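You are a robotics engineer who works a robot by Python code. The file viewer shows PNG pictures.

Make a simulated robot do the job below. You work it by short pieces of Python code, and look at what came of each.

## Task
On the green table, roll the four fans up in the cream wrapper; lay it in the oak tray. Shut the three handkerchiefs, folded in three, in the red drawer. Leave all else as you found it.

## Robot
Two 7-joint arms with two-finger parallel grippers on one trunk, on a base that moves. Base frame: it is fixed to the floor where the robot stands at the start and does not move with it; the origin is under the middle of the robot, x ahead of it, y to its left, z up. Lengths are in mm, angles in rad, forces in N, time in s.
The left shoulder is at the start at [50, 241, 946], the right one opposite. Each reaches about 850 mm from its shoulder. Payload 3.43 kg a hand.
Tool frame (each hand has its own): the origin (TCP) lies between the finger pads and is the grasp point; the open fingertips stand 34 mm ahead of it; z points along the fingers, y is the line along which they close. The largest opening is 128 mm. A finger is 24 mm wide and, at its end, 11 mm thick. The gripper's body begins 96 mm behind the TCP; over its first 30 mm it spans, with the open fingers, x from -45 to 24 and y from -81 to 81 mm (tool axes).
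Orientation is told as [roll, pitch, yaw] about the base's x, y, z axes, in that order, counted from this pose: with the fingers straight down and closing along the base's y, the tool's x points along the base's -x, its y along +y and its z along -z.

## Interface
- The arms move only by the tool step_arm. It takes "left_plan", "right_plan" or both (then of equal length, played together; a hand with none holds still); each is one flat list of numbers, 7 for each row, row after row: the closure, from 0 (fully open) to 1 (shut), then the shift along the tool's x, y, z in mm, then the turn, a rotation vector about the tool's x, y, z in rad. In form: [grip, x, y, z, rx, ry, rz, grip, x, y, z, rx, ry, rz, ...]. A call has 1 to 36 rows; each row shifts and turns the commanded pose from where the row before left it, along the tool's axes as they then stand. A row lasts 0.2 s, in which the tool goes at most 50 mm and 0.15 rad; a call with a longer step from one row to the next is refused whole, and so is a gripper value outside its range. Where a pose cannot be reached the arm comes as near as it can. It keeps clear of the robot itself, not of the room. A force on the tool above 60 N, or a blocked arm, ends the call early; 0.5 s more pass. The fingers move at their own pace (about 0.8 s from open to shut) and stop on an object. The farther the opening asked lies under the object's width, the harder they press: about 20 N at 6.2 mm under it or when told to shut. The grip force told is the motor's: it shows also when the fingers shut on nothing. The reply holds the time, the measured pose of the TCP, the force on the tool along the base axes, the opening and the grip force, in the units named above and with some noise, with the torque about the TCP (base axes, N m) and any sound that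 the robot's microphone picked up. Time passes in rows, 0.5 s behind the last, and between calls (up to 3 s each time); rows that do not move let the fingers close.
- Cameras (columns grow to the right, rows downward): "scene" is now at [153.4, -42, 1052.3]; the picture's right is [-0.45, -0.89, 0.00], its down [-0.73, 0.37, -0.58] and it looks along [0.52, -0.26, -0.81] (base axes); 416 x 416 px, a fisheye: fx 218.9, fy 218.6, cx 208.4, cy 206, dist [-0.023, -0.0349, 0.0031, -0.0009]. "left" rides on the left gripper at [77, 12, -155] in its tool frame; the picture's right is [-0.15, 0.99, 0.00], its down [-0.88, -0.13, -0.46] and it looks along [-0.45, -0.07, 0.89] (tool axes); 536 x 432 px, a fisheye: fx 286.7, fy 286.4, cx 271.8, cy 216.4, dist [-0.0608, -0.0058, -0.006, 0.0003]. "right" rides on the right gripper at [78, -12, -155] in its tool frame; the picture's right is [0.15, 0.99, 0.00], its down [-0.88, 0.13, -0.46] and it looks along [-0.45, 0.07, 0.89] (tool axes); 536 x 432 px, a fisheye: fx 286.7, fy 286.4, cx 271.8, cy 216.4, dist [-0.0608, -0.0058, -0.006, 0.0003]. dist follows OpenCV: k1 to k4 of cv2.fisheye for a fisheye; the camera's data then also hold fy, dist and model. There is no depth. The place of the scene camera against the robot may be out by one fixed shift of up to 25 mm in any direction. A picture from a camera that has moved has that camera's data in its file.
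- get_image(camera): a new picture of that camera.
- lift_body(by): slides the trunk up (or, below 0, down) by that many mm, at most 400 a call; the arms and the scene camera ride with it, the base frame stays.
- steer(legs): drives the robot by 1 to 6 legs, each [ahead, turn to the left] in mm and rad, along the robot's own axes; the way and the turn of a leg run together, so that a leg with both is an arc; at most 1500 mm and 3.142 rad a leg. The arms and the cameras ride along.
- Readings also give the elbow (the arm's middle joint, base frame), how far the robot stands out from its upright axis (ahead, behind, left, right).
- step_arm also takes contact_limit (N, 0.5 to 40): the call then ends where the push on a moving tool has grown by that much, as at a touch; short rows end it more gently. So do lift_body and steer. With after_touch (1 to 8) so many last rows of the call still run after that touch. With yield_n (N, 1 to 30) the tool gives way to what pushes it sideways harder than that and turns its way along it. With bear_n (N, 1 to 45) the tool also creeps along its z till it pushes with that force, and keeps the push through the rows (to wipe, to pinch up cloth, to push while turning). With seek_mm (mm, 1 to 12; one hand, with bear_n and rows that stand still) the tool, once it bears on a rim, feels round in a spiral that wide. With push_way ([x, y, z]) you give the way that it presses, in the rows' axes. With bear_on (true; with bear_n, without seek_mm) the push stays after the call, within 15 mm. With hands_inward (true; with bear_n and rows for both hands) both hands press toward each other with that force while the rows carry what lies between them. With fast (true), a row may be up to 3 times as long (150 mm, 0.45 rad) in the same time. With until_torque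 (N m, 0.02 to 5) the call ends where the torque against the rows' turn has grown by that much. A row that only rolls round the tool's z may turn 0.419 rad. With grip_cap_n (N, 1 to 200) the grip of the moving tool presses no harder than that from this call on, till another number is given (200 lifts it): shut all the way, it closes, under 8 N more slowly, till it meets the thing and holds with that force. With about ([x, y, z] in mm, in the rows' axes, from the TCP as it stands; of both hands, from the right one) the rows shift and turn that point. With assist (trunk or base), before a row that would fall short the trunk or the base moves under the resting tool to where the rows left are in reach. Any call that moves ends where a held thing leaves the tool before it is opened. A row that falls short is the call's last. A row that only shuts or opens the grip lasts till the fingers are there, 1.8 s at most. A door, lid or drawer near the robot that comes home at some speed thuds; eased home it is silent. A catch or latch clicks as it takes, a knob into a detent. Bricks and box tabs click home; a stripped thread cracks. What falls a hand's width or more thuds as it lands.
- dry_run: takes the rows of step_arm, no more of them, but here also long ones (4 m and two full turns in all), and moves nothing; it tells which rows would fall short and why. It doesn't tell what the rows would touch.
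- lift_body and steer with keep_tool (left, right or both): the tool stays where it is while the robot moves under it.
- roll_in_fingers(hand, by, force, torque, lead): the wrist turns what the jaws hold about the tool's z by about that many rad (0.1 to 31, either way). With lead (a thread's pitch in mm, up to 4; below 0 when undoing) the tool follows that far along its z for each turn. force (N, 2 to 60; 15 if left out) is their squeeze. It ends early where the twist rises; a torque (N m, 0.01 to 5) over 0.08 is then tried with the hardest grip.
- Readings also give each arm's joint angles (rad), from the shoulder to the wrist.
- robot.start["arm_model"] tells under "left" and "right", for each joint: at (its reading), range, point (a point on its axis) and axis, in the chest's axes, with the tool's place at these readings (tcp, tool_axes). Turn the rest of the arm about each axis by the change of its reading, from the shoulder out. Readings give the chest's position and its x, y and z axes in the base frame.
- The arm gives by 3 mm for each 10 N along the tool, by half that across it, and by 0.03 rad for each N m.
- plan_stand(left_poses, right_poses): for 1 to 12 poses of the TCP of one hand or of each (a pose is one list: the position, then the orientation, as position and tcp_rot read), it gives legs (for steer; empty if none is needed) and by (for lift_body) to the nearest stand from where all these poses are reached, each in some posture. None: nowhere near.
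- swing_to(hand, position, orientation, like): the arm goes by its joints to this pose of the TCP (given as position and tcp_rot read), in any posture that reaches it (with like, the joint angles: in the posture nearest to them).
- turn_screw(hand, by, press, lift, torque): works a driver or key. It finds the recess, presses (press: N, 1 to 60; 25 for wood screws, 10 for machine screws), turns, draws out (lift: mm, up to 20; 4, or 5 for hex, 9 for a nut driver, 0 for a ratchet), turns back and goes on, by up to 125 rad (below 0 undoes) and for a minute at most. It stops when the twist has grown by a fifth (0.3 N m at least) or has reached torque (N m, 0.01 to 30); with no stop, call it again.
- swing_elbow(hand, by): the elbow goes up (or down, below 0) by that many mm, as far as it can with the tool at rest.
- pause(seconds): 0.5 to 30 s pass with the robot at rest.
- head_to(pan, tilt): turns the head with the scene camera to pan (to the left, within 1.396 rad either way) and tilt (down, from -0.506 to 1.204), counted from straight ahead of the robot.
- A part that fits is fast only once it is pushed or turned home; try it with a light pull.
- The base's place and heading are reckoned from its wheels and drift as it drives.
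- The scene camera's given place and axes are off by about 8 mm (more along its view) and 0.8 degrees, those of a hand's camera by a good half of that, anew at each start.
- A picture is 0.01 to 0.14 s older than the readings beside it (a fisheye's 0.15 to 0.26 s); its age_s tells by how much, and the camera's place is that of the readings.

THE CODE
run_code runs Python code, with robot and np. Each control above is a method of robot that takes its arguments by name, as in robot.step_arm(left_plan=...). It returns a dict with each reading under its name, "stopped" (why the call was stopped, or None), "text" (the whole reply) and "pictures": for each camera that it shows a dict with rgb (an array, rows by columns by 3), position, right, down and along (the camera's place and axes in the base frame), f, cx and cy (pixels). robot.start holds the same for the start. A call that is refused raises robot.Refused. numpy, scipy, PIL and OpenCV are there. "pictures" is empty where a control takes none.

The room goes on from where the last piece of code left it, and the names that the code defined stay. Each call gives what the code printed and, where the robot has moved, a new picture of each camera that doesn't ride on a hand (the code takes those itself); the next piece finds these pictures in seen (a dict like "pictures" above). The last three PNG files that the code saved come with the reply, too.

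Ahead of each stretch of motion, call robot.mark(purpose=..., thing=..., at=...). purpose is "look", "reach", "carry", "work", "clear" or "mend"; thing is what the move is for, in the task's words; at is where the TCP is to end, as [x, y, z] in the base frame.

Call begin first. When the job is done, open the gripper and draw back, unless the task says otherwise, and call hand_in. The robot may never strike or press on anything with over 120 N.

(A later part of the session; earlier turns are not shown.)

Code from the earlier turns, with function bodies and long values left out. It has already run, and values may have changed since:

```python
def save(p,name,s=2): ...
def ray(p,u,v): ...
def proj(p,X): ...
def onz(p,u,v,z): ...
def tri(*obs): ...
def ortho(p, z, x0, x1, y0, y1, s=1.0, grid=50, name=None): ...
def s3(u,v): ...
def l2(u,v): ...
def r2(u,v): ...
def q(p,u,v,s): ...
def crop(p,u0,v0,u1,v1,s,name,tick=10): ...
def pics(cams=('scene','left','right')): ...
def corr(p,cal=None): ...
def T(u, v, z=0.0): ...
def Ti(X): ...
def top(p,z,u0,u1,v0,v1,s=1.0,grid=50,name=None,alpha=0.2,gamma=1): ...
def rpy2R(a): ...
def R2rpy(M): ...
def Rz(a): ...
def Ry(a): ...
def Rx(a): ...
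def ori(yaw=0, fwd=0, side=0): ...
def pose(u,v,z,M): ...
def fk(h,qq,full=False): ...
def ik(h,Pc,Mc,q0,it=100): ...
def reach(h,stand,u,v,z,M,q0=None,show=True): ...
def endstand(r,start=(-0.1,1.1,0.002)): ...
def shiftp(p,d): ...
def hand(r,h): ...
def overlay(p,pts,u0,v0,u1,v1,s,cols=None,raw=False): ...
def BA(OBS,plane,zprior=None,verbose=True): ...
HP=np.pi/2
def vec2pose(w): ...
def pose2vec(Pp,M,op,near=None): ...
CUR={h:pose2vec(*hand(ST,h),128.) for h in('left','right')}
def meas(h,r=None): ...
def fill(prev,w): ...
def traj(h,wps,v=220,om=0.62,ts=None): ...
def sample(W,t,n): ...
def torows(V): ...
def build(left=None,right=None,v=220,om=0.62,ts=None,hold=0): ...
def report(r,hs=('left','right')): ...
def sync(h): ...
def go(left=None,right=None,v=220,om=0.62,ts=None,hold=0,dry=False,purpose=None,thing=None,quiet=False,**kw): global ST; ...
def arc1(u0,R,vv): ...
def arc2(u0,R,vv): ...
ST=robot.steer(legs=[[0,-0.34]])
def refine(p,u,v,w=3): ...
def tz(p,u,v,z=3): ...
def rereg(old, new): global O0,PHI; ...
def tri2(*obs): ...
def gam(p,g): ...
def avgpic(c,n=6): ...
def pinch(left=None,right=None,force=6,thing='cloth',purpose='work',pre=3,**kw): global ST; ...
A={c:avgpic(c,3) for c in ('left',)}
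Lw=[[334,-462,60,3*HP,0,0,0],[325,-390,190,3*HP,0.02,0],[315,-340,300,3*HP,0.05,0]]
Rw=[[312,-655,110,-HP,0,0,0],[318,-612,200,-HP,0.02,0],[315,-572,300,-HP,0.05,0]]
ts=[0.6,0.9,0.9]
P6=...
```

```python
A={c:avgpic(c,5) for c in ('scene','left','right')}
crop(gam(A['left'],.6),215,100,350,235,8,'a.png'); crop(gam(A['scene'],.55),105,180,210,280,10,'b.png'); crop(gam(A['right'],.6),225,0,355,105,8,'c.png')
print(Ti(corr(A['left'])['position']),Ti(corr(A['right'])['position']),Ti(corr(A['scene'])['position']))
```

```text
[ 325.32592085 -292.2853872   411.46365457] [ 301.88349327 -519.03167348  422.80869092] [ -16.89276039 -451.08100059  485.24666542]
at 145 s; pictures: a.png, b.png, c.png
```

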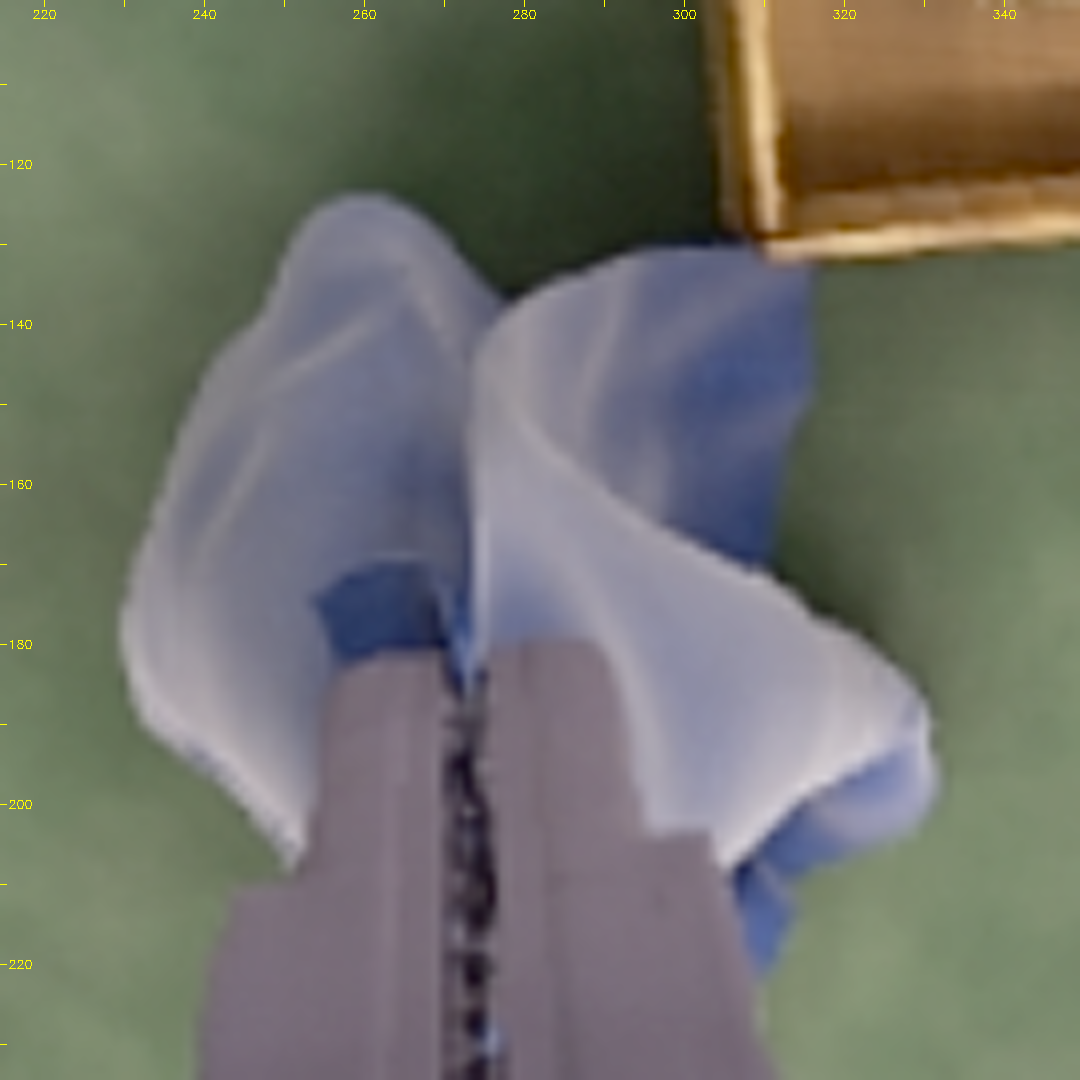

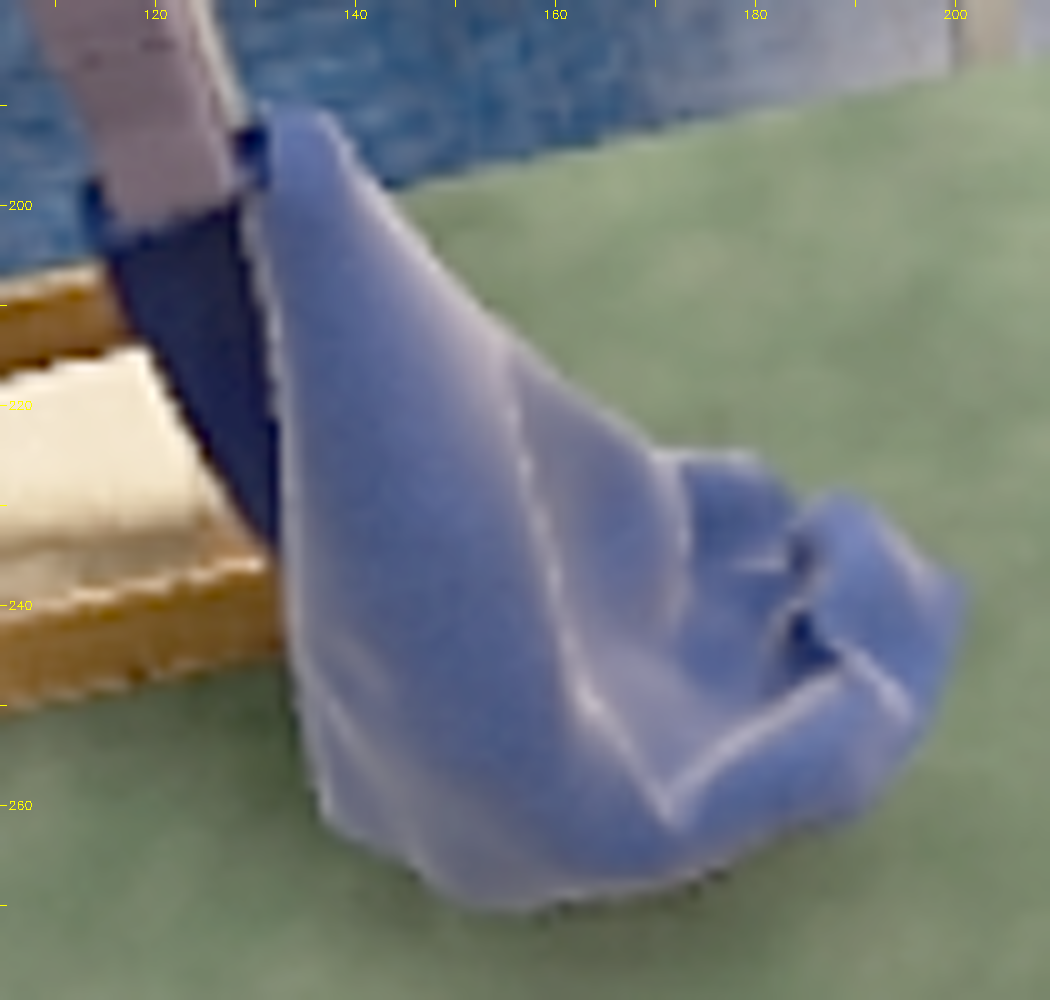

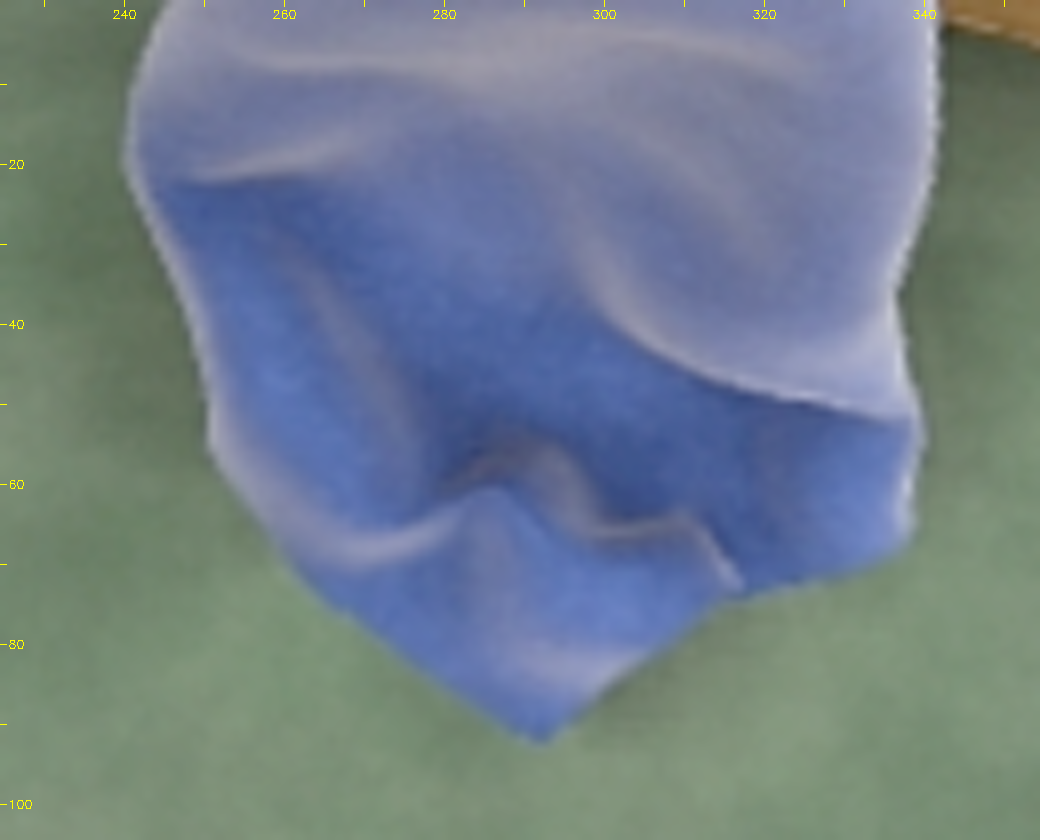

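```python
print('C3',tri2((A['right'],292,92),(A['scene'],201,238)))
top(A['right'],5,260,440,-580,-380,5,20,'a.png',gamma=.6)
Lw=[[310,-320,205,3*HP,0,0,0],[305,-285,180,3*HP,0,0,0]]
Rw=[[335,-540,130,-HP,0,0,35],[338,-505,55,-HP,0,0,46]]
if go(left=Lw,right=Rw,ts=[0.7,0.7],dry=True):
    go(left=Lw,right=Rw,ts=[0.7,0.7],purpose='mend',thing='blue handkerchief')
    A={c:avgpic(c,3) for c in ('scene','right')}
    top(A['right'],5,260,440,-580,-380,5,20,'b.png',gamma=.6); save(gam(A['right'],.7),'right.png')
```

```text
C3 (array([ 346.7, -533.6,    8.2]), [0.6, 0.6])
7 rows; every row is in reach
t 146.5 stopped: None
  left tip [ 304.4 -284.1  179.5] ang [ 4.71  -0.002  0.002] w 2.0 gf 19.3 F [0.1, -1.5, 1.1] q [ 1.82  0.49 -1.68  1.44 -1.36  1.6   2.51] err [-0.6  0.9 -0.5]
  right tip [ 337.6 -504.5   55.5] ang [-1.573 -0.002 -0.003] w 44.5 gf 0.0 F [-0.3, -0.1, 1.7] q [ 1.51  0.29 -1.62  1.21 -1.6   1.49 -0.63] err [-0.4  0.5  0.5]
at 147 s; pictures: scene, a.png, b.png, right.png
```

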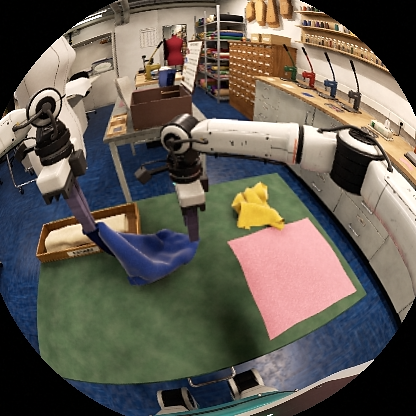

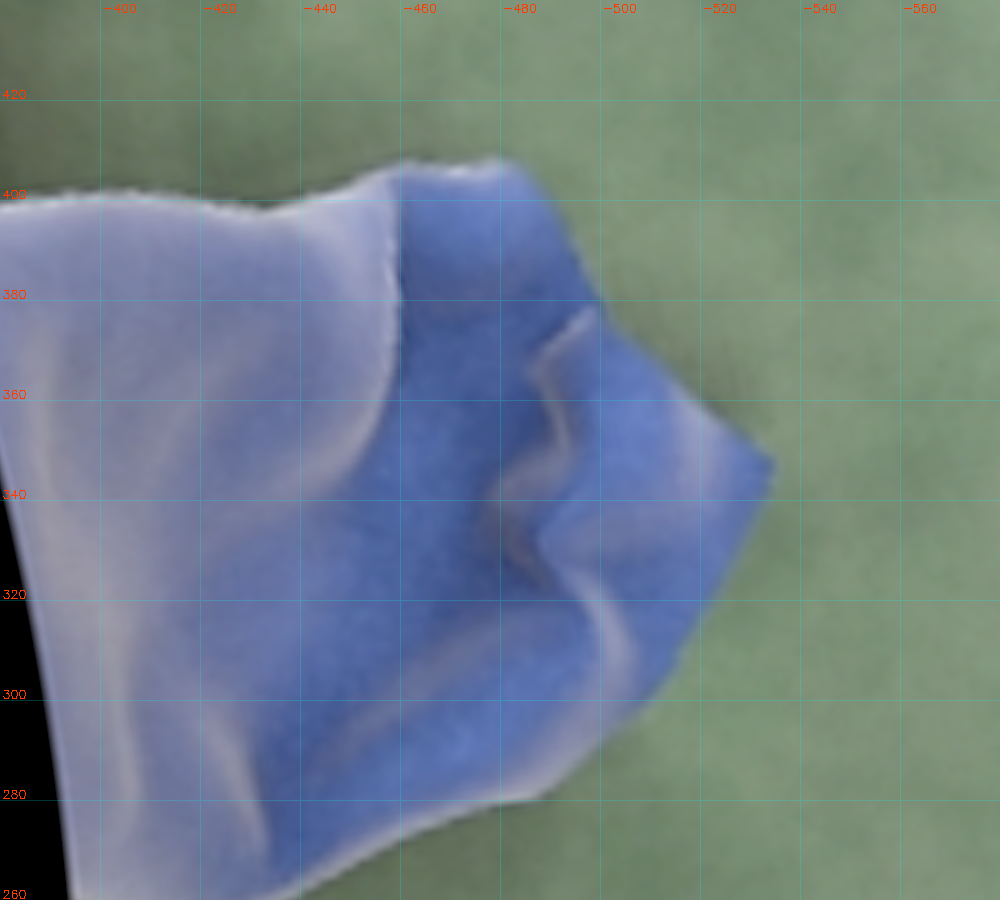

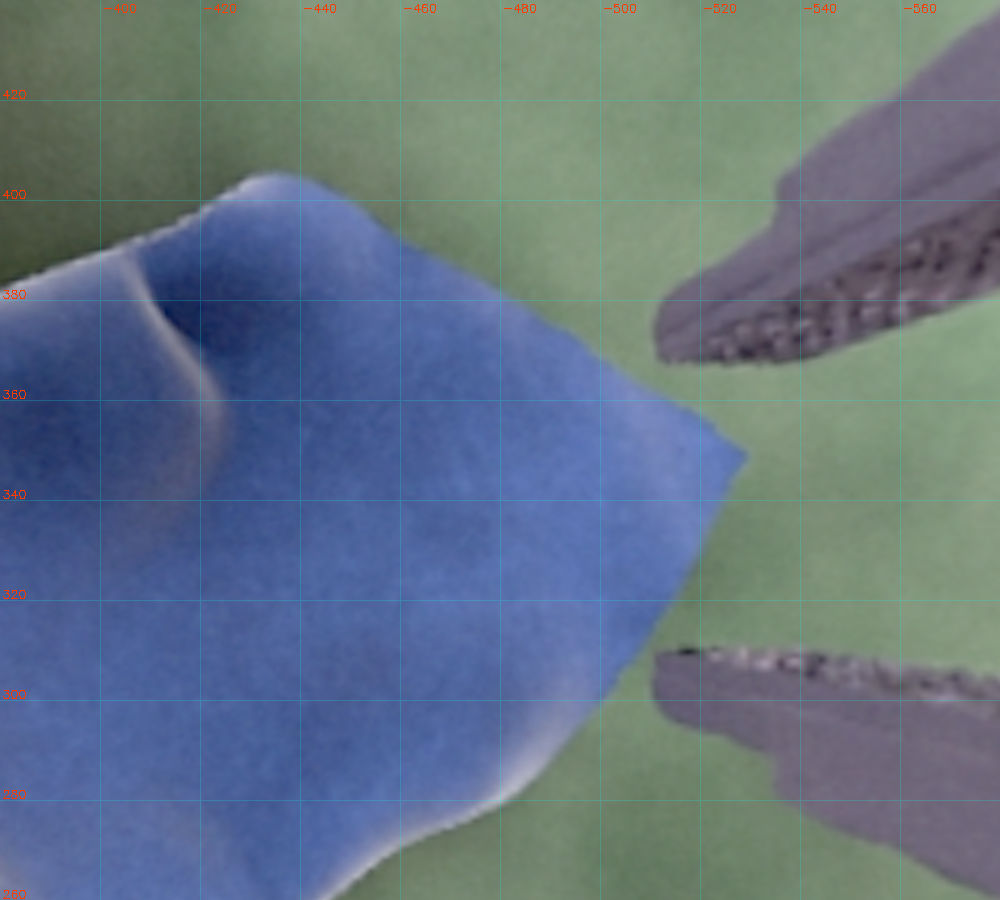

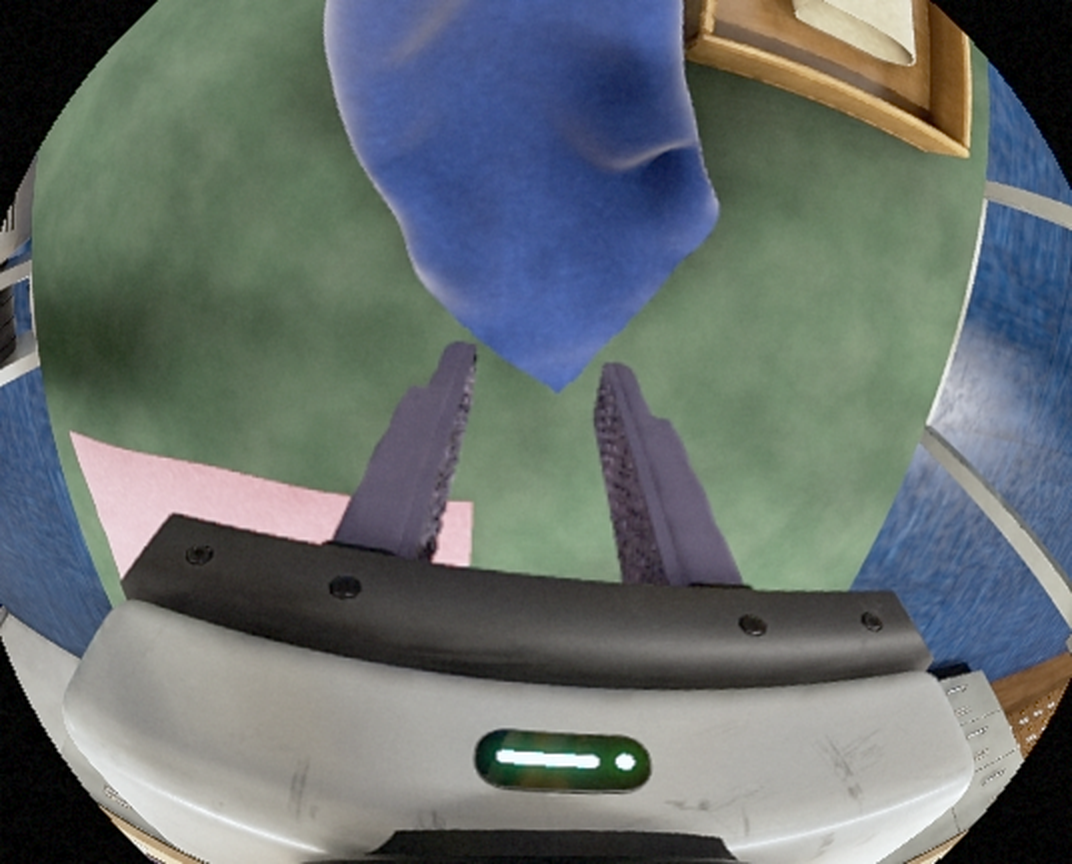

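```python
go(right=[[338,-490,20,-HP+0.1,0,0,50],[338,-487,4,-HP+0.12,0,0,50]],ts=[0.5,0.4],purpose='mend',thing='blue handkerchief',quiet=True)
pinch(right=1,force=7,thing='blue handkerchief',purpose='mend')
P6=pics(('right',)); crop(gam(P6['right'],.7),150,20,420,260,4,'a.png')
```

```text
t 155.3 stopped: None
  right tip [ 337.9 -486.1    4.2] ang [-1.451  0.003  0.002] w 5.1 gf 2.2 F [-0.2, 1.4, 5.4] q [ 1.43  0.22 -1.66  1.13 -1.65  1.4  -0.76] err [-0.1  0.9  0.2]
at 155 s; pictures: scene, a.png
```

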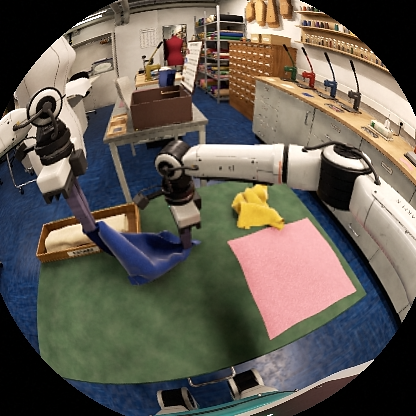

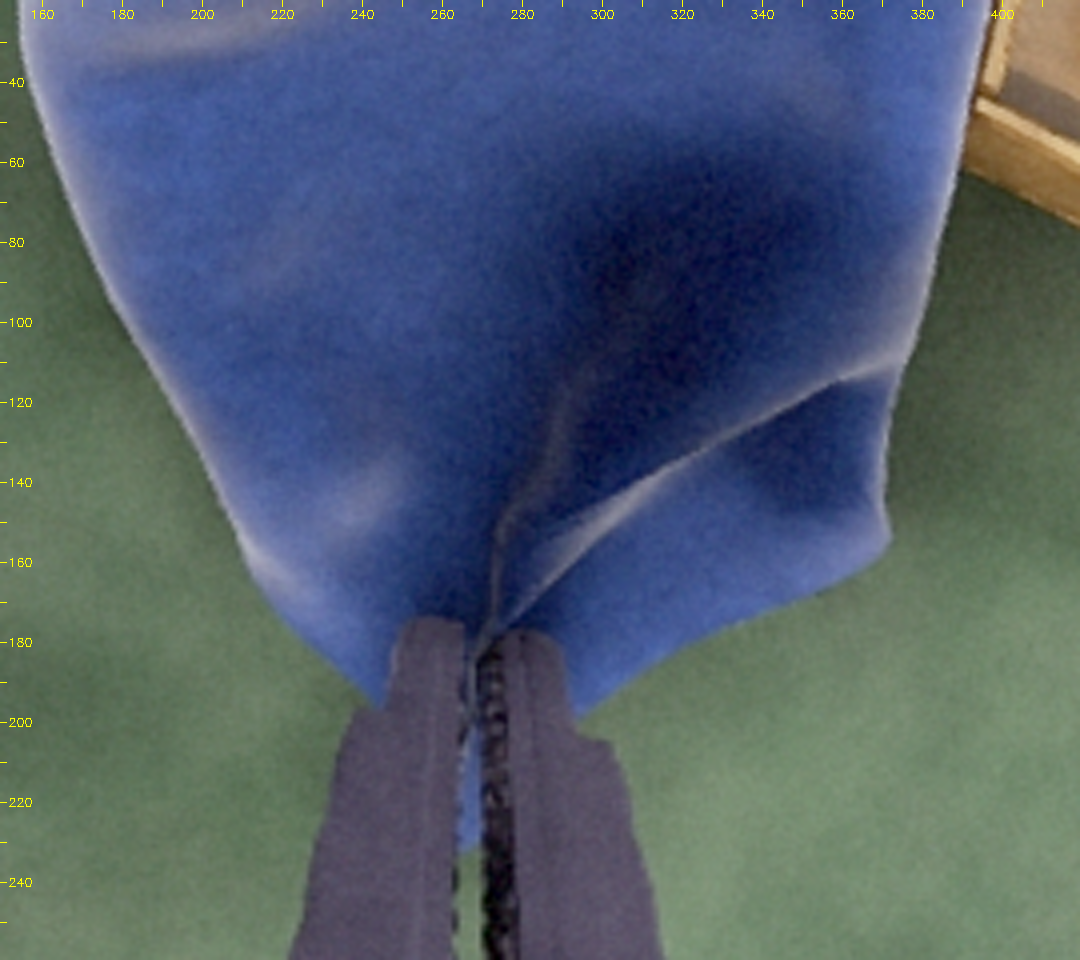

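```python
Lw=[[300,-280,190,3*HP,0,0,0],[230,-262,240,3*HP,-0.08,0],[150,-252,240,3*HP,-0.2,0]]
Rw=[[335,-492,50,-HP+0.08,0,0,0],[240,-548,225,-HP,-0.08,0],[150,-555,240,-HP,-0.2,0]]
ts=[0.6,1.2,0.9]
if go(left=Lw,right=Rw,ts=ts,dry=True):
    go(left=Lw,right=Rw,ts=ts,purpose='mend',thing='blue handkerchief')
    P6=pics(); save(gam(P6['left'],.8),'left.png'); save(gam(P6['right'],.8),'right.png'); crop(gam(P6['scene'],.7),40,160,290,400,4,'b.png')
```

```text
14 rows; every row is in reach
t 158.6 stopped: None
  left tip [ 149.3 -251.3  240.1] ang [ 4.707 -0.199 -0.003] w 2.0 gf 19.9 F [-1.1, 1.2, 1.9] q [ 2.    0.74 -1.67  1.87 -1.02  1.74  2.72] err [-0.7  0.7  0.1]
  right tip [ 150.4 -555.3  237.6] ang [-1.572 -0.201  0.   ] w 2.0 gf 20.0 F [1.7, -0.4, -0.2] q [ 1.84  0.63 -1.47  1.84 -1.09  1.81 -0.27] err [ 0.4 -0.3 -2.4]
at 159 s; pictures: scene, left.png, right.png, b.png
```

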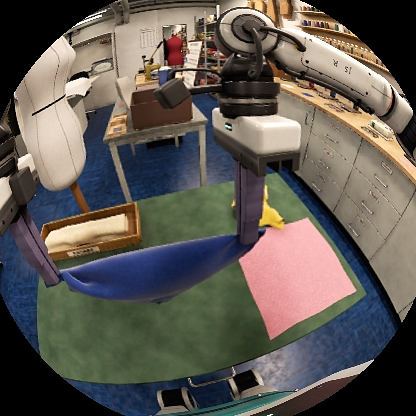

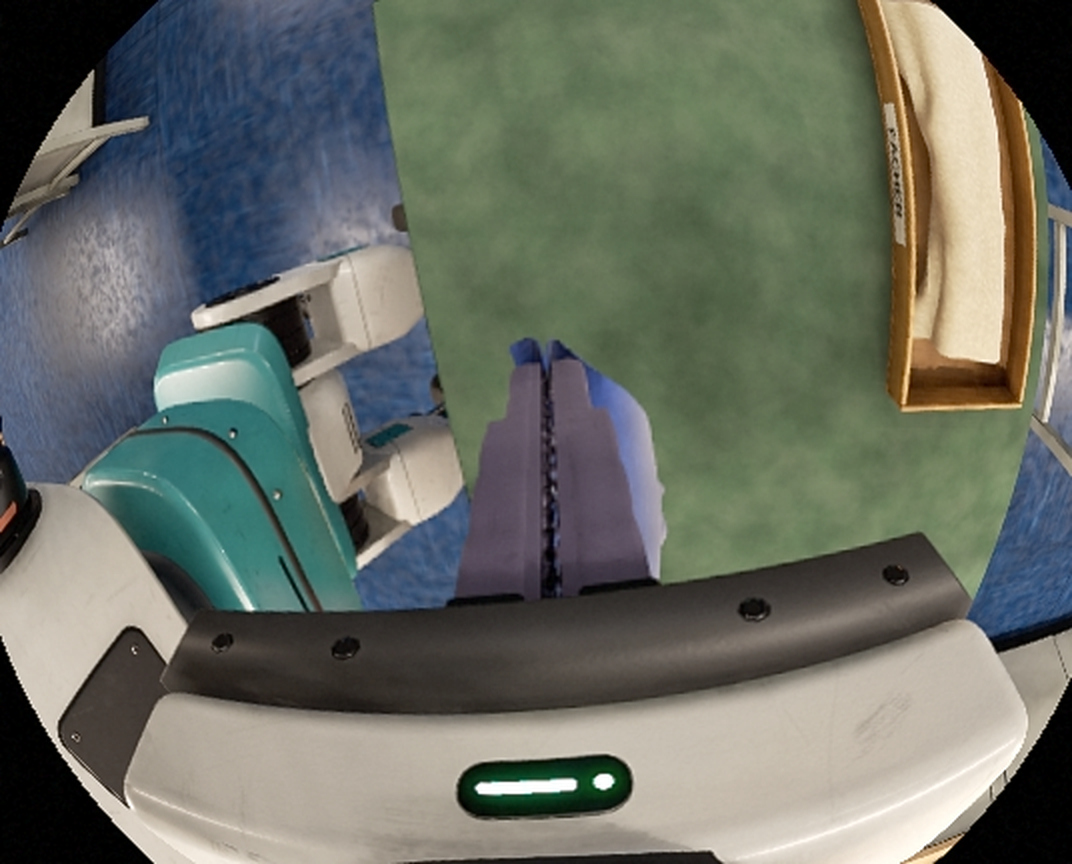

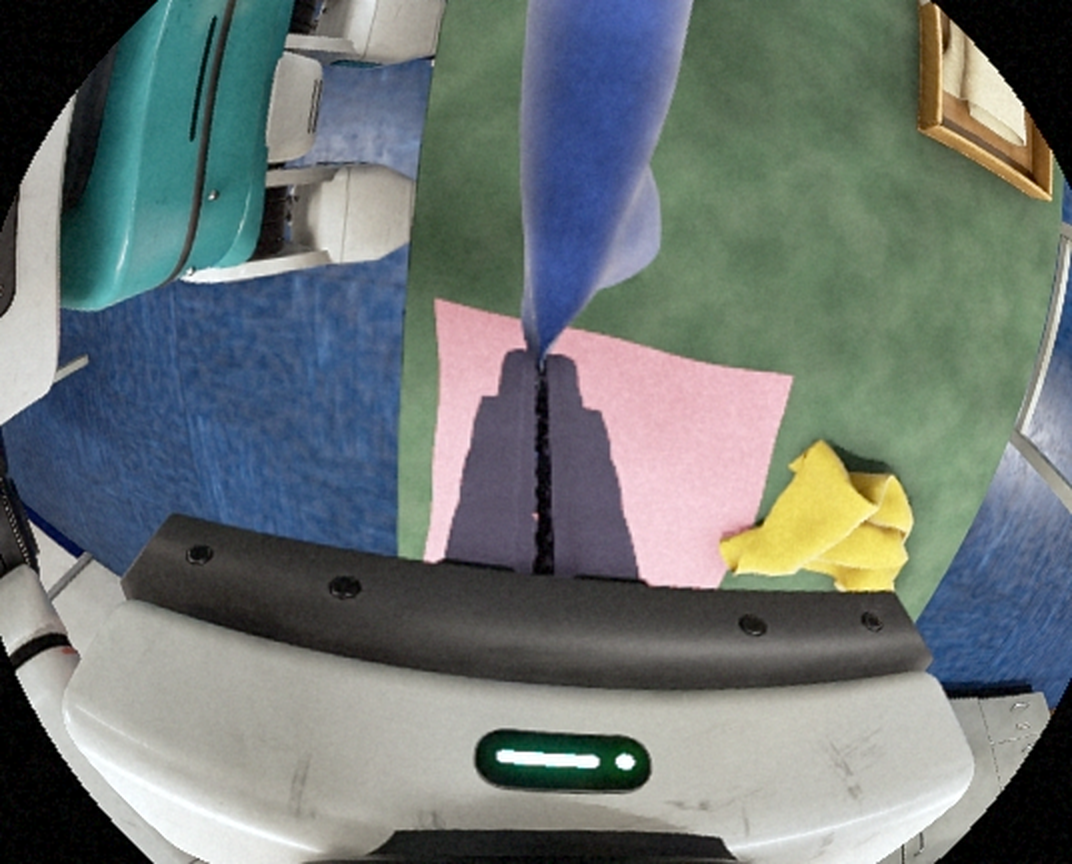

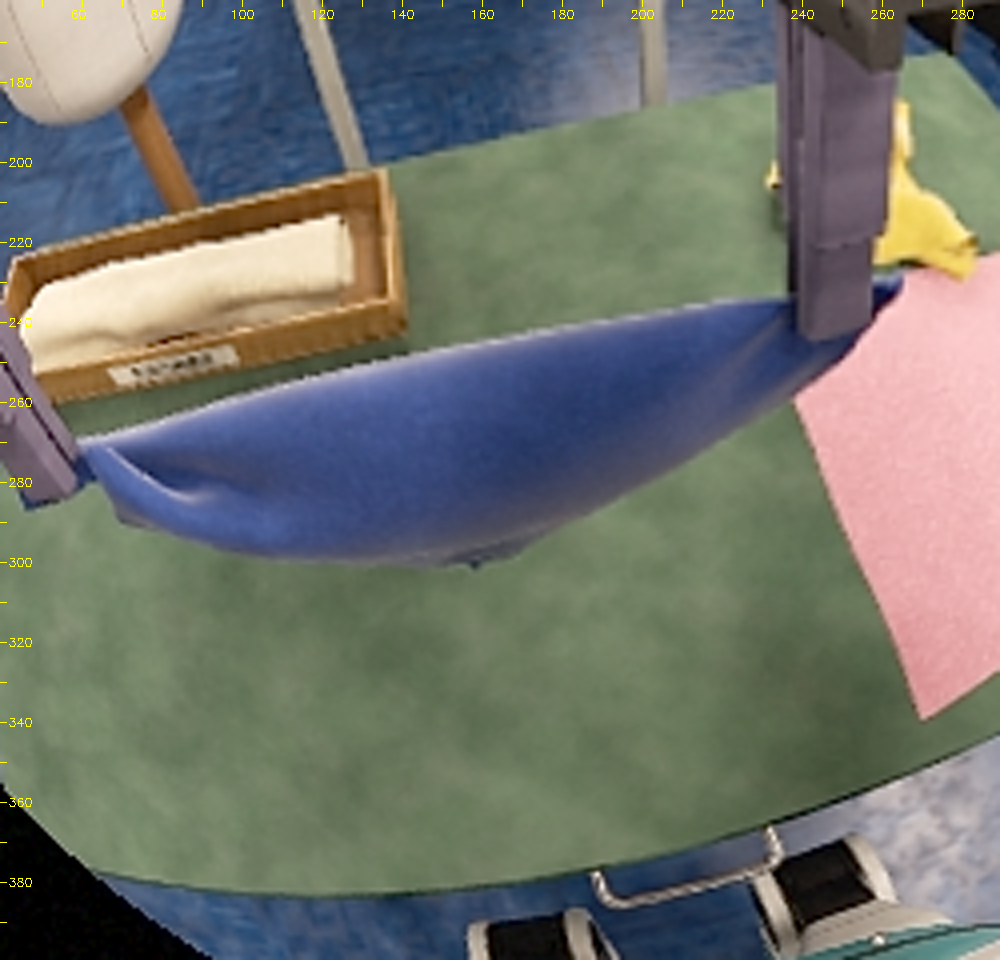

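```python
pth=[(135,192,-0.2),(190,165,-0.12),(275,85,-0.04),(345,22,0)]
Lw=[[u,-252,z,3*HP,f,0] for u,z,f in pth]; Rw=[[u,-555,z,-HP,f,0] for u,z,f in pth]
ts=[0.5,0.5,0.9,0.9]
if go(left=Lw,right=Rw,ts=ts,dry=True):
    go(left=Lw,right=Rw,ts=ts,purpose='mend',thing='blue handkerchief')
    A={c:avgpic(c,3) for c in ('scene','right')}
    top(A['scene'],5,60,400,-620,-200,3,20,'b.png',gamma=.6); save(gam(A['right'],.7),'right.png')
```

```text
14 rows; every row is in reach
t 163.4 stopped: None
  left tip [ 344.5 -251.9   22.1] ang [ 4.71 -0.    0.  ] w 2.0 gf 19.6 F [-2.0, -0.2, 2.3] q [ 1.58  0.46 -1.84  1.26 -1.48  1.32  2.35] err [-0.5  0.1  0.1]
  right tip [ 344.6 -555.5   19. ] ang [-1.57  -0.004 -0.002] w 2.0 gf 19.9 F [0.0, 1.7, 1.7] q [ 1.48  0.39 -1.69  1.23 -1.6   1.4  -0.72] err [-0.4 -0.5 -3. ]
at 163 s; pictures: scene, b.png, right.png
```

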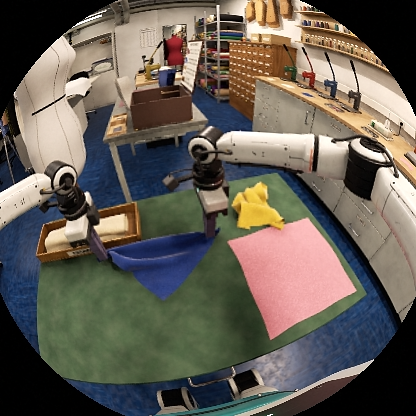

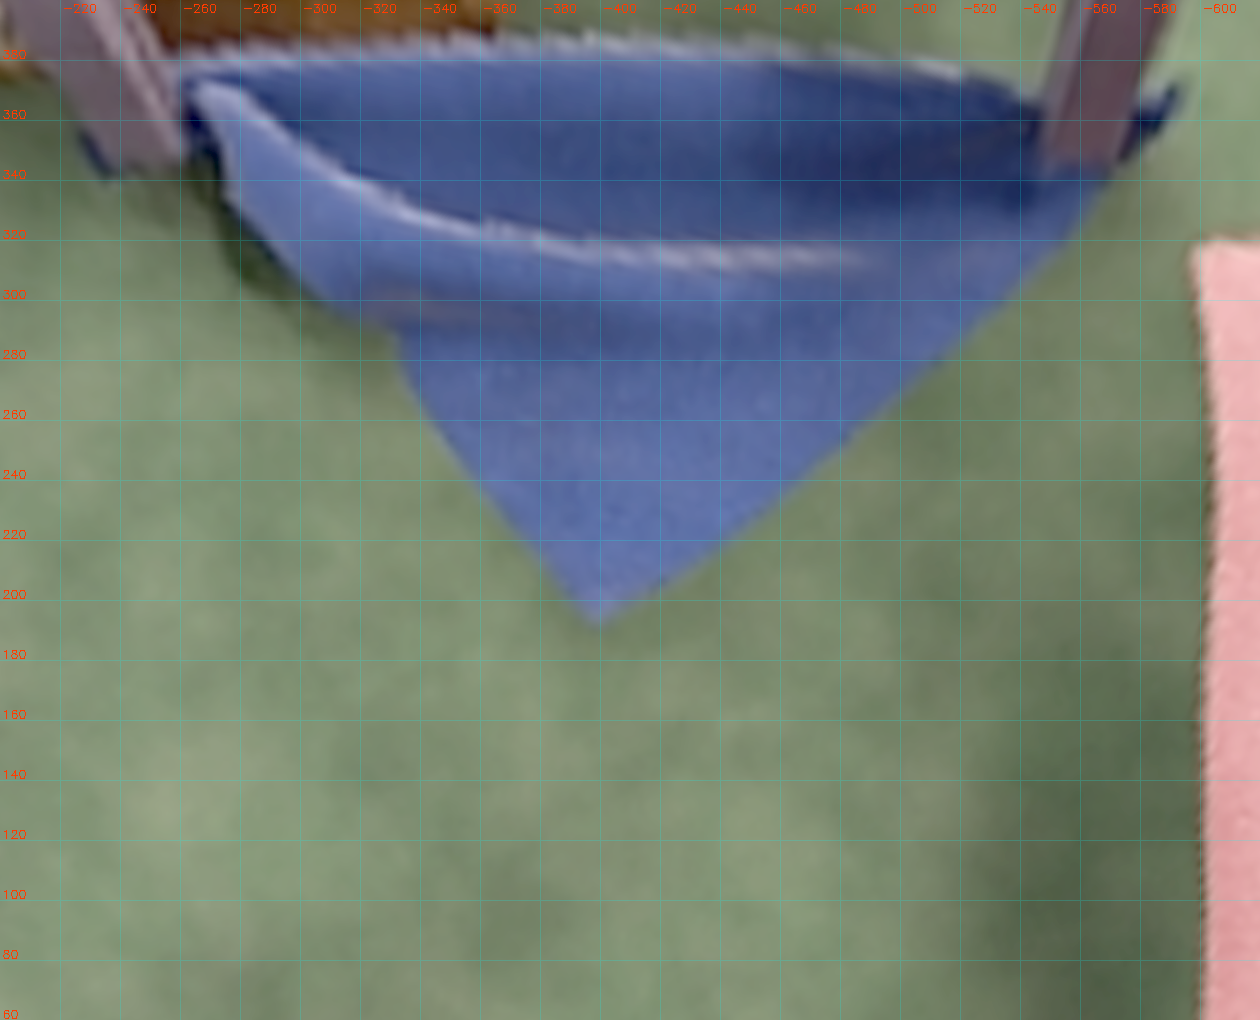

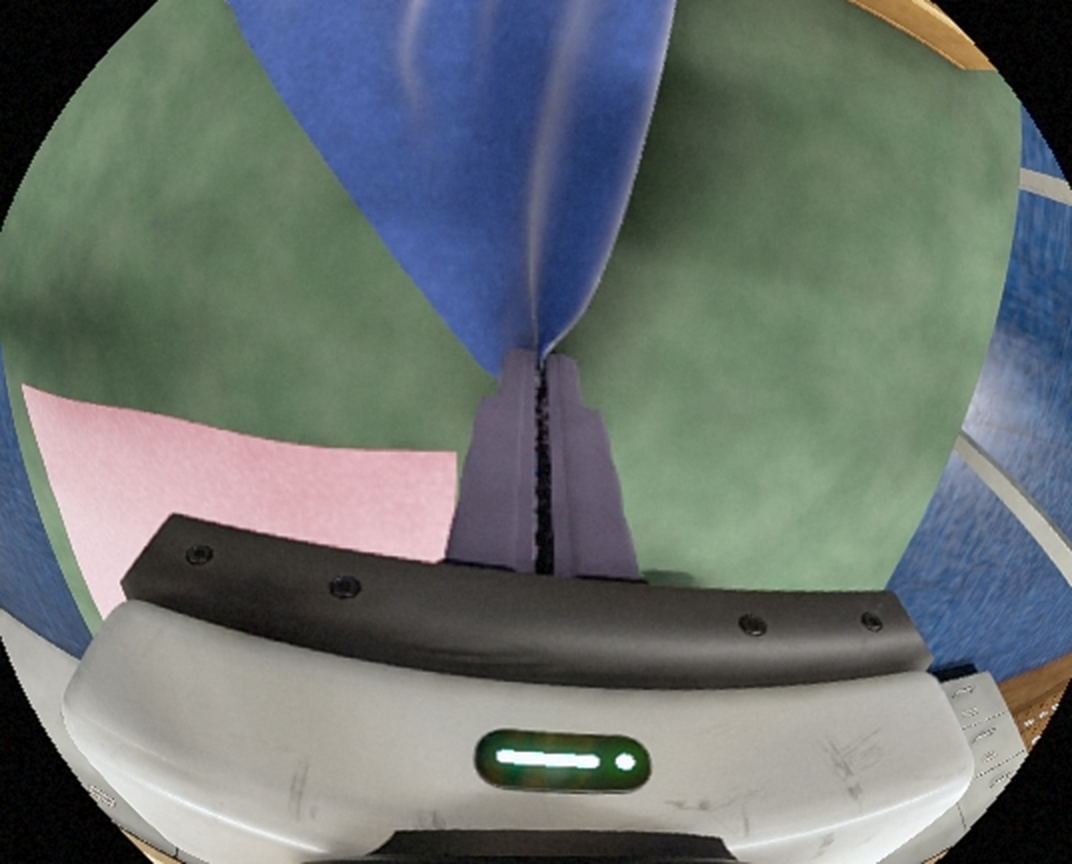

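```python
sync('right')
Rw=[[None]*6+[22],[338,-552,55,-HP-0.1,0,0,30],[250,-435,60,-2.35,0,0,46],[233,-410,40,-2.53,0,0,48]]
ts=[0.6,0.4,1.2,0.5]
if go(right=Rw,ts=ts,dry=True):
    go(right=Rw,ts=ts,purpose='mend',thing='blue handkerchief')
    A={c:avgpic(c,4) for c in ('scene','right')}
    top(A['right'],5,160,340,-500,-300,5,20,'b.png',gamma=.6); save(gam(A['right'],.7),'right.png')
```

```text
14 rows; every row is in reach
t 167.3 stopped: None
  right tip [ 233.7 -409.4   39.6] ang [-2.528  0.003 -0.004] w 47.3 gf 0.0 F [0.1, 0.0, 0.7] q [ 1.52  0.16 -1.7   1.51 -1.62  1.44  0.74] err [ 0.7  0.6 -0.4]
at 167 s; pictures: scene, b.png, right.png
```

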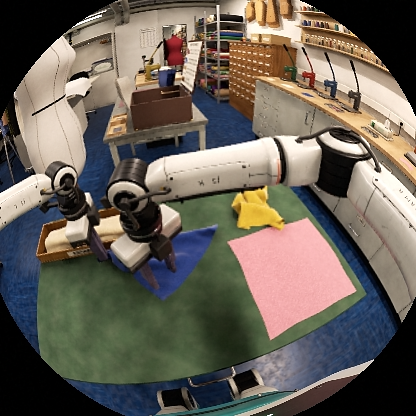

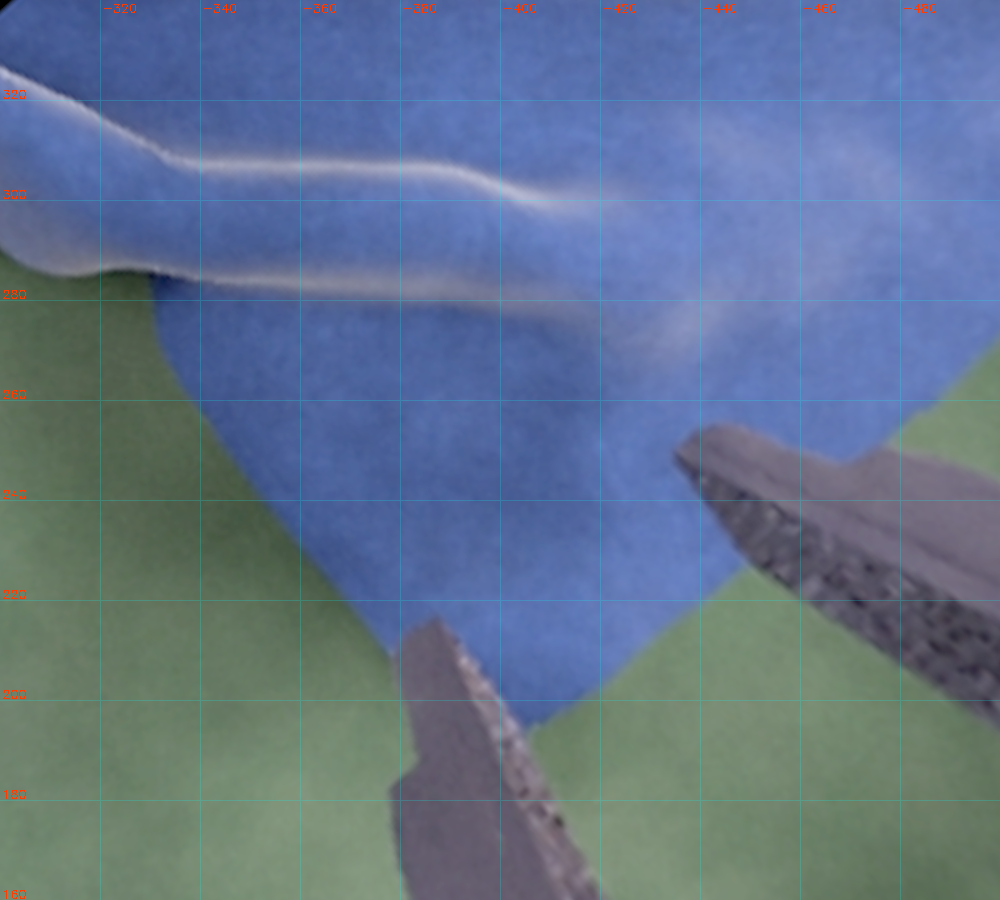

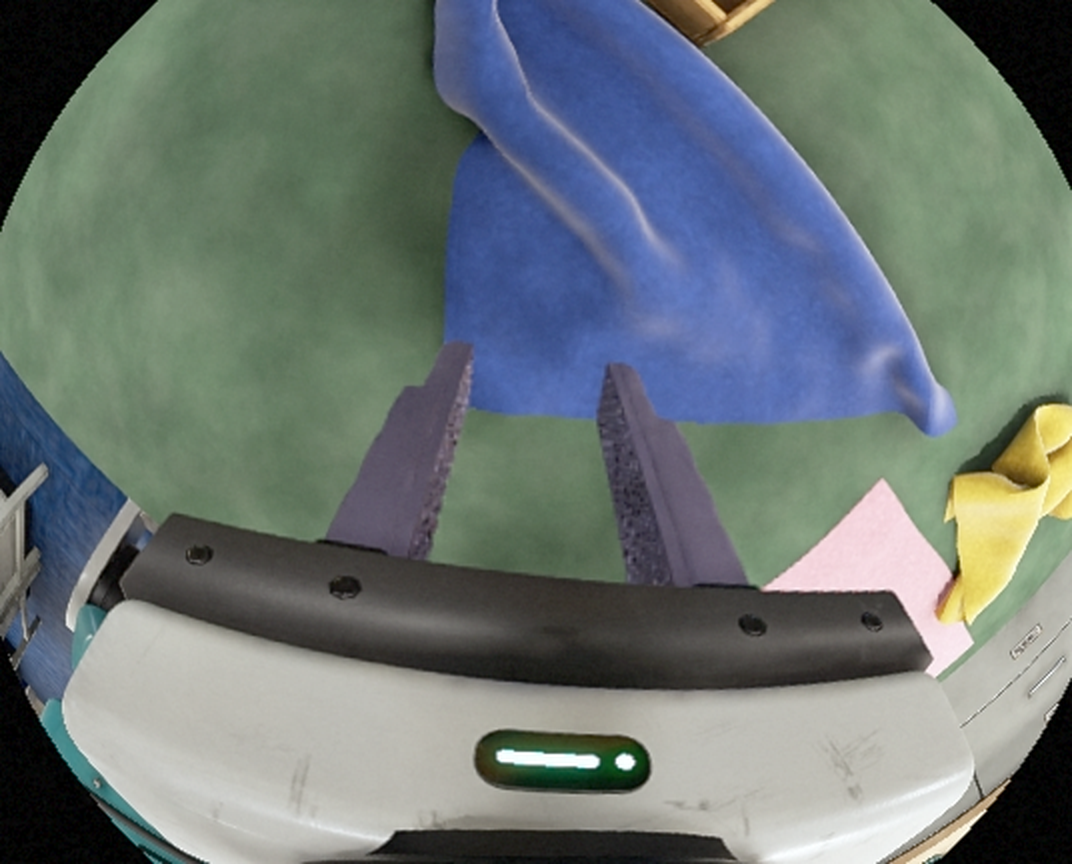

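```python
def pinch(left=None,right=None,force=7,thing='cloth',purpose='work',pre=3,post=4,**kw):
    global ST
    hs=[h for h,x in(('left',left),('right',right)) if x]
    robot.mark(purpose=purpose,thing=thing,at=[float(x) for x in vec2pose(CUR[hs[-1]])[0]])
    pl={}
    for h in hs:
        g0=1-CUR[h][6]/128; rows=[]
        for g in [g0]*pre+[(g0+1)/2]+[1]*post: rows+=[float(g),0,0,0,0,0,0]
        pl[h+'_plan']=rows
    ST=robot.step_arm(**pl,bear_n=force,**kw)
    report(ST,hs)
    for h in hs: CUR[h][6]=0; sync(h)
    return ST
go(right=[[229.5,-403,4.5,-2.48,0,0,48]],ts=[0.6],purpose='mend',thing='blue handkerchief',quiet=True)
pinch(right=1,force=7,thing='blue handkerchief',purpose='mend')
P6=pics(('right',)); crop(gam(P6['right'],.7),150,20,420,260,4,'a.png')
```

```text
t 171.2 stopped: None
  right tip [ 229.9 -401.9    4.1] ang [-2.477  0.003 -0.   ] w 11.2 gf 20.0 F [0.9, 0.8, 6.8] q [ 1.46  0.13 -1.74  1.47 -1.67  1.38  0.7 ] err [ 0.4  1.1 -0.4]
at 171 s; pictures: scene, a.png
```

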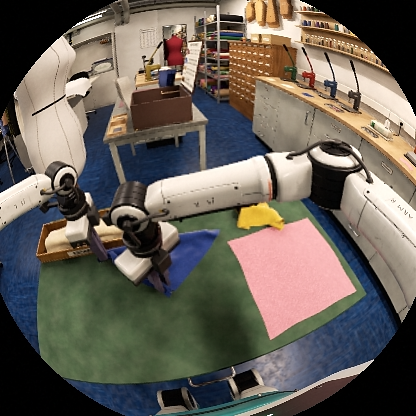

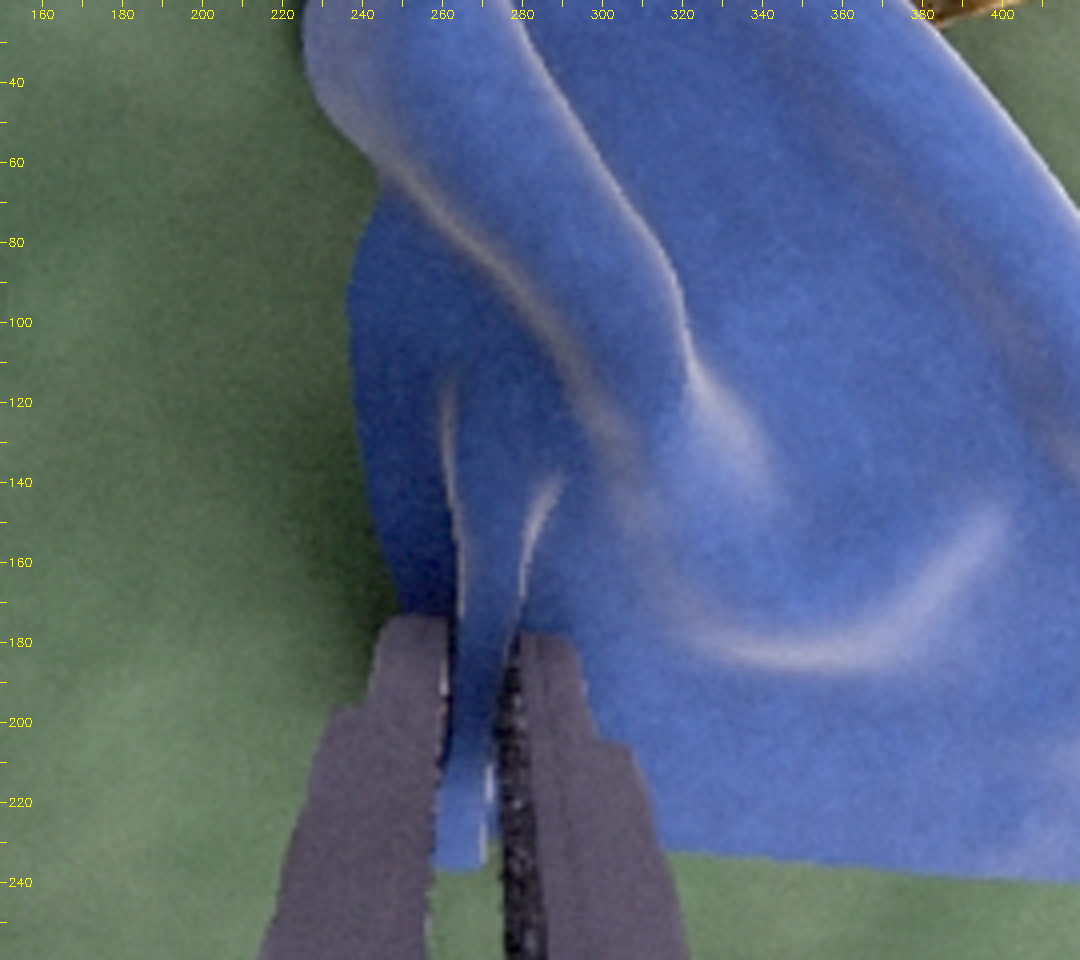

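```python
Lw=[[335,-255,50,3*HP-0.15,0,0],[300,-285,150,3*HP-0.1,0,0],[285,-325,290,3*HP,0,0]]
Rw=[[232,-412,55,-2.35,0,0],[262,-490,155,-1.8,0,0],[285,-550,290,-HP,0,0]]
ts=[0.6,1.0,1.0]
if go(left=Lw,right=Rw,ts=ts,dry=True):
    go(left=Lw,right=Rw,ts=ts,purpose='work',thing='blue handkerchief')
    P6=pics(); save(gam(P6['left'],.8),'left.png'); save(gam(P6['right'],.8),'right.png'); crop(gam(P6['scene'],.7),60,110,290,330,5,'b.png')
```

```text
13 rows; every row is in reach
t 174.2 stopped: None
  left tip [ 283.4 -326.3  291.1] ang [ 4.711 -0.002 -0.002] w 2.0 gf 19.9 F [-3.4, -2.5, 1.2] q [ 2.02  0.36 -1.64  1.32 -1.18  1.75  2.55] err [-1.6 -1.3  1.1]
  right tip [ 284.1 -550.1  288.8] ang [-1.572  0.002  0.005] w 10.9 gf 20.3 F [1.3, 3.9, -1.2] q [ 1.98  0.46 -1.58  1.39 -1.24  1.8  -0.59] err [-0.9 -0.1 -1.2]
at 175 s; pictures: scene, left.png, right.png, b.png
```

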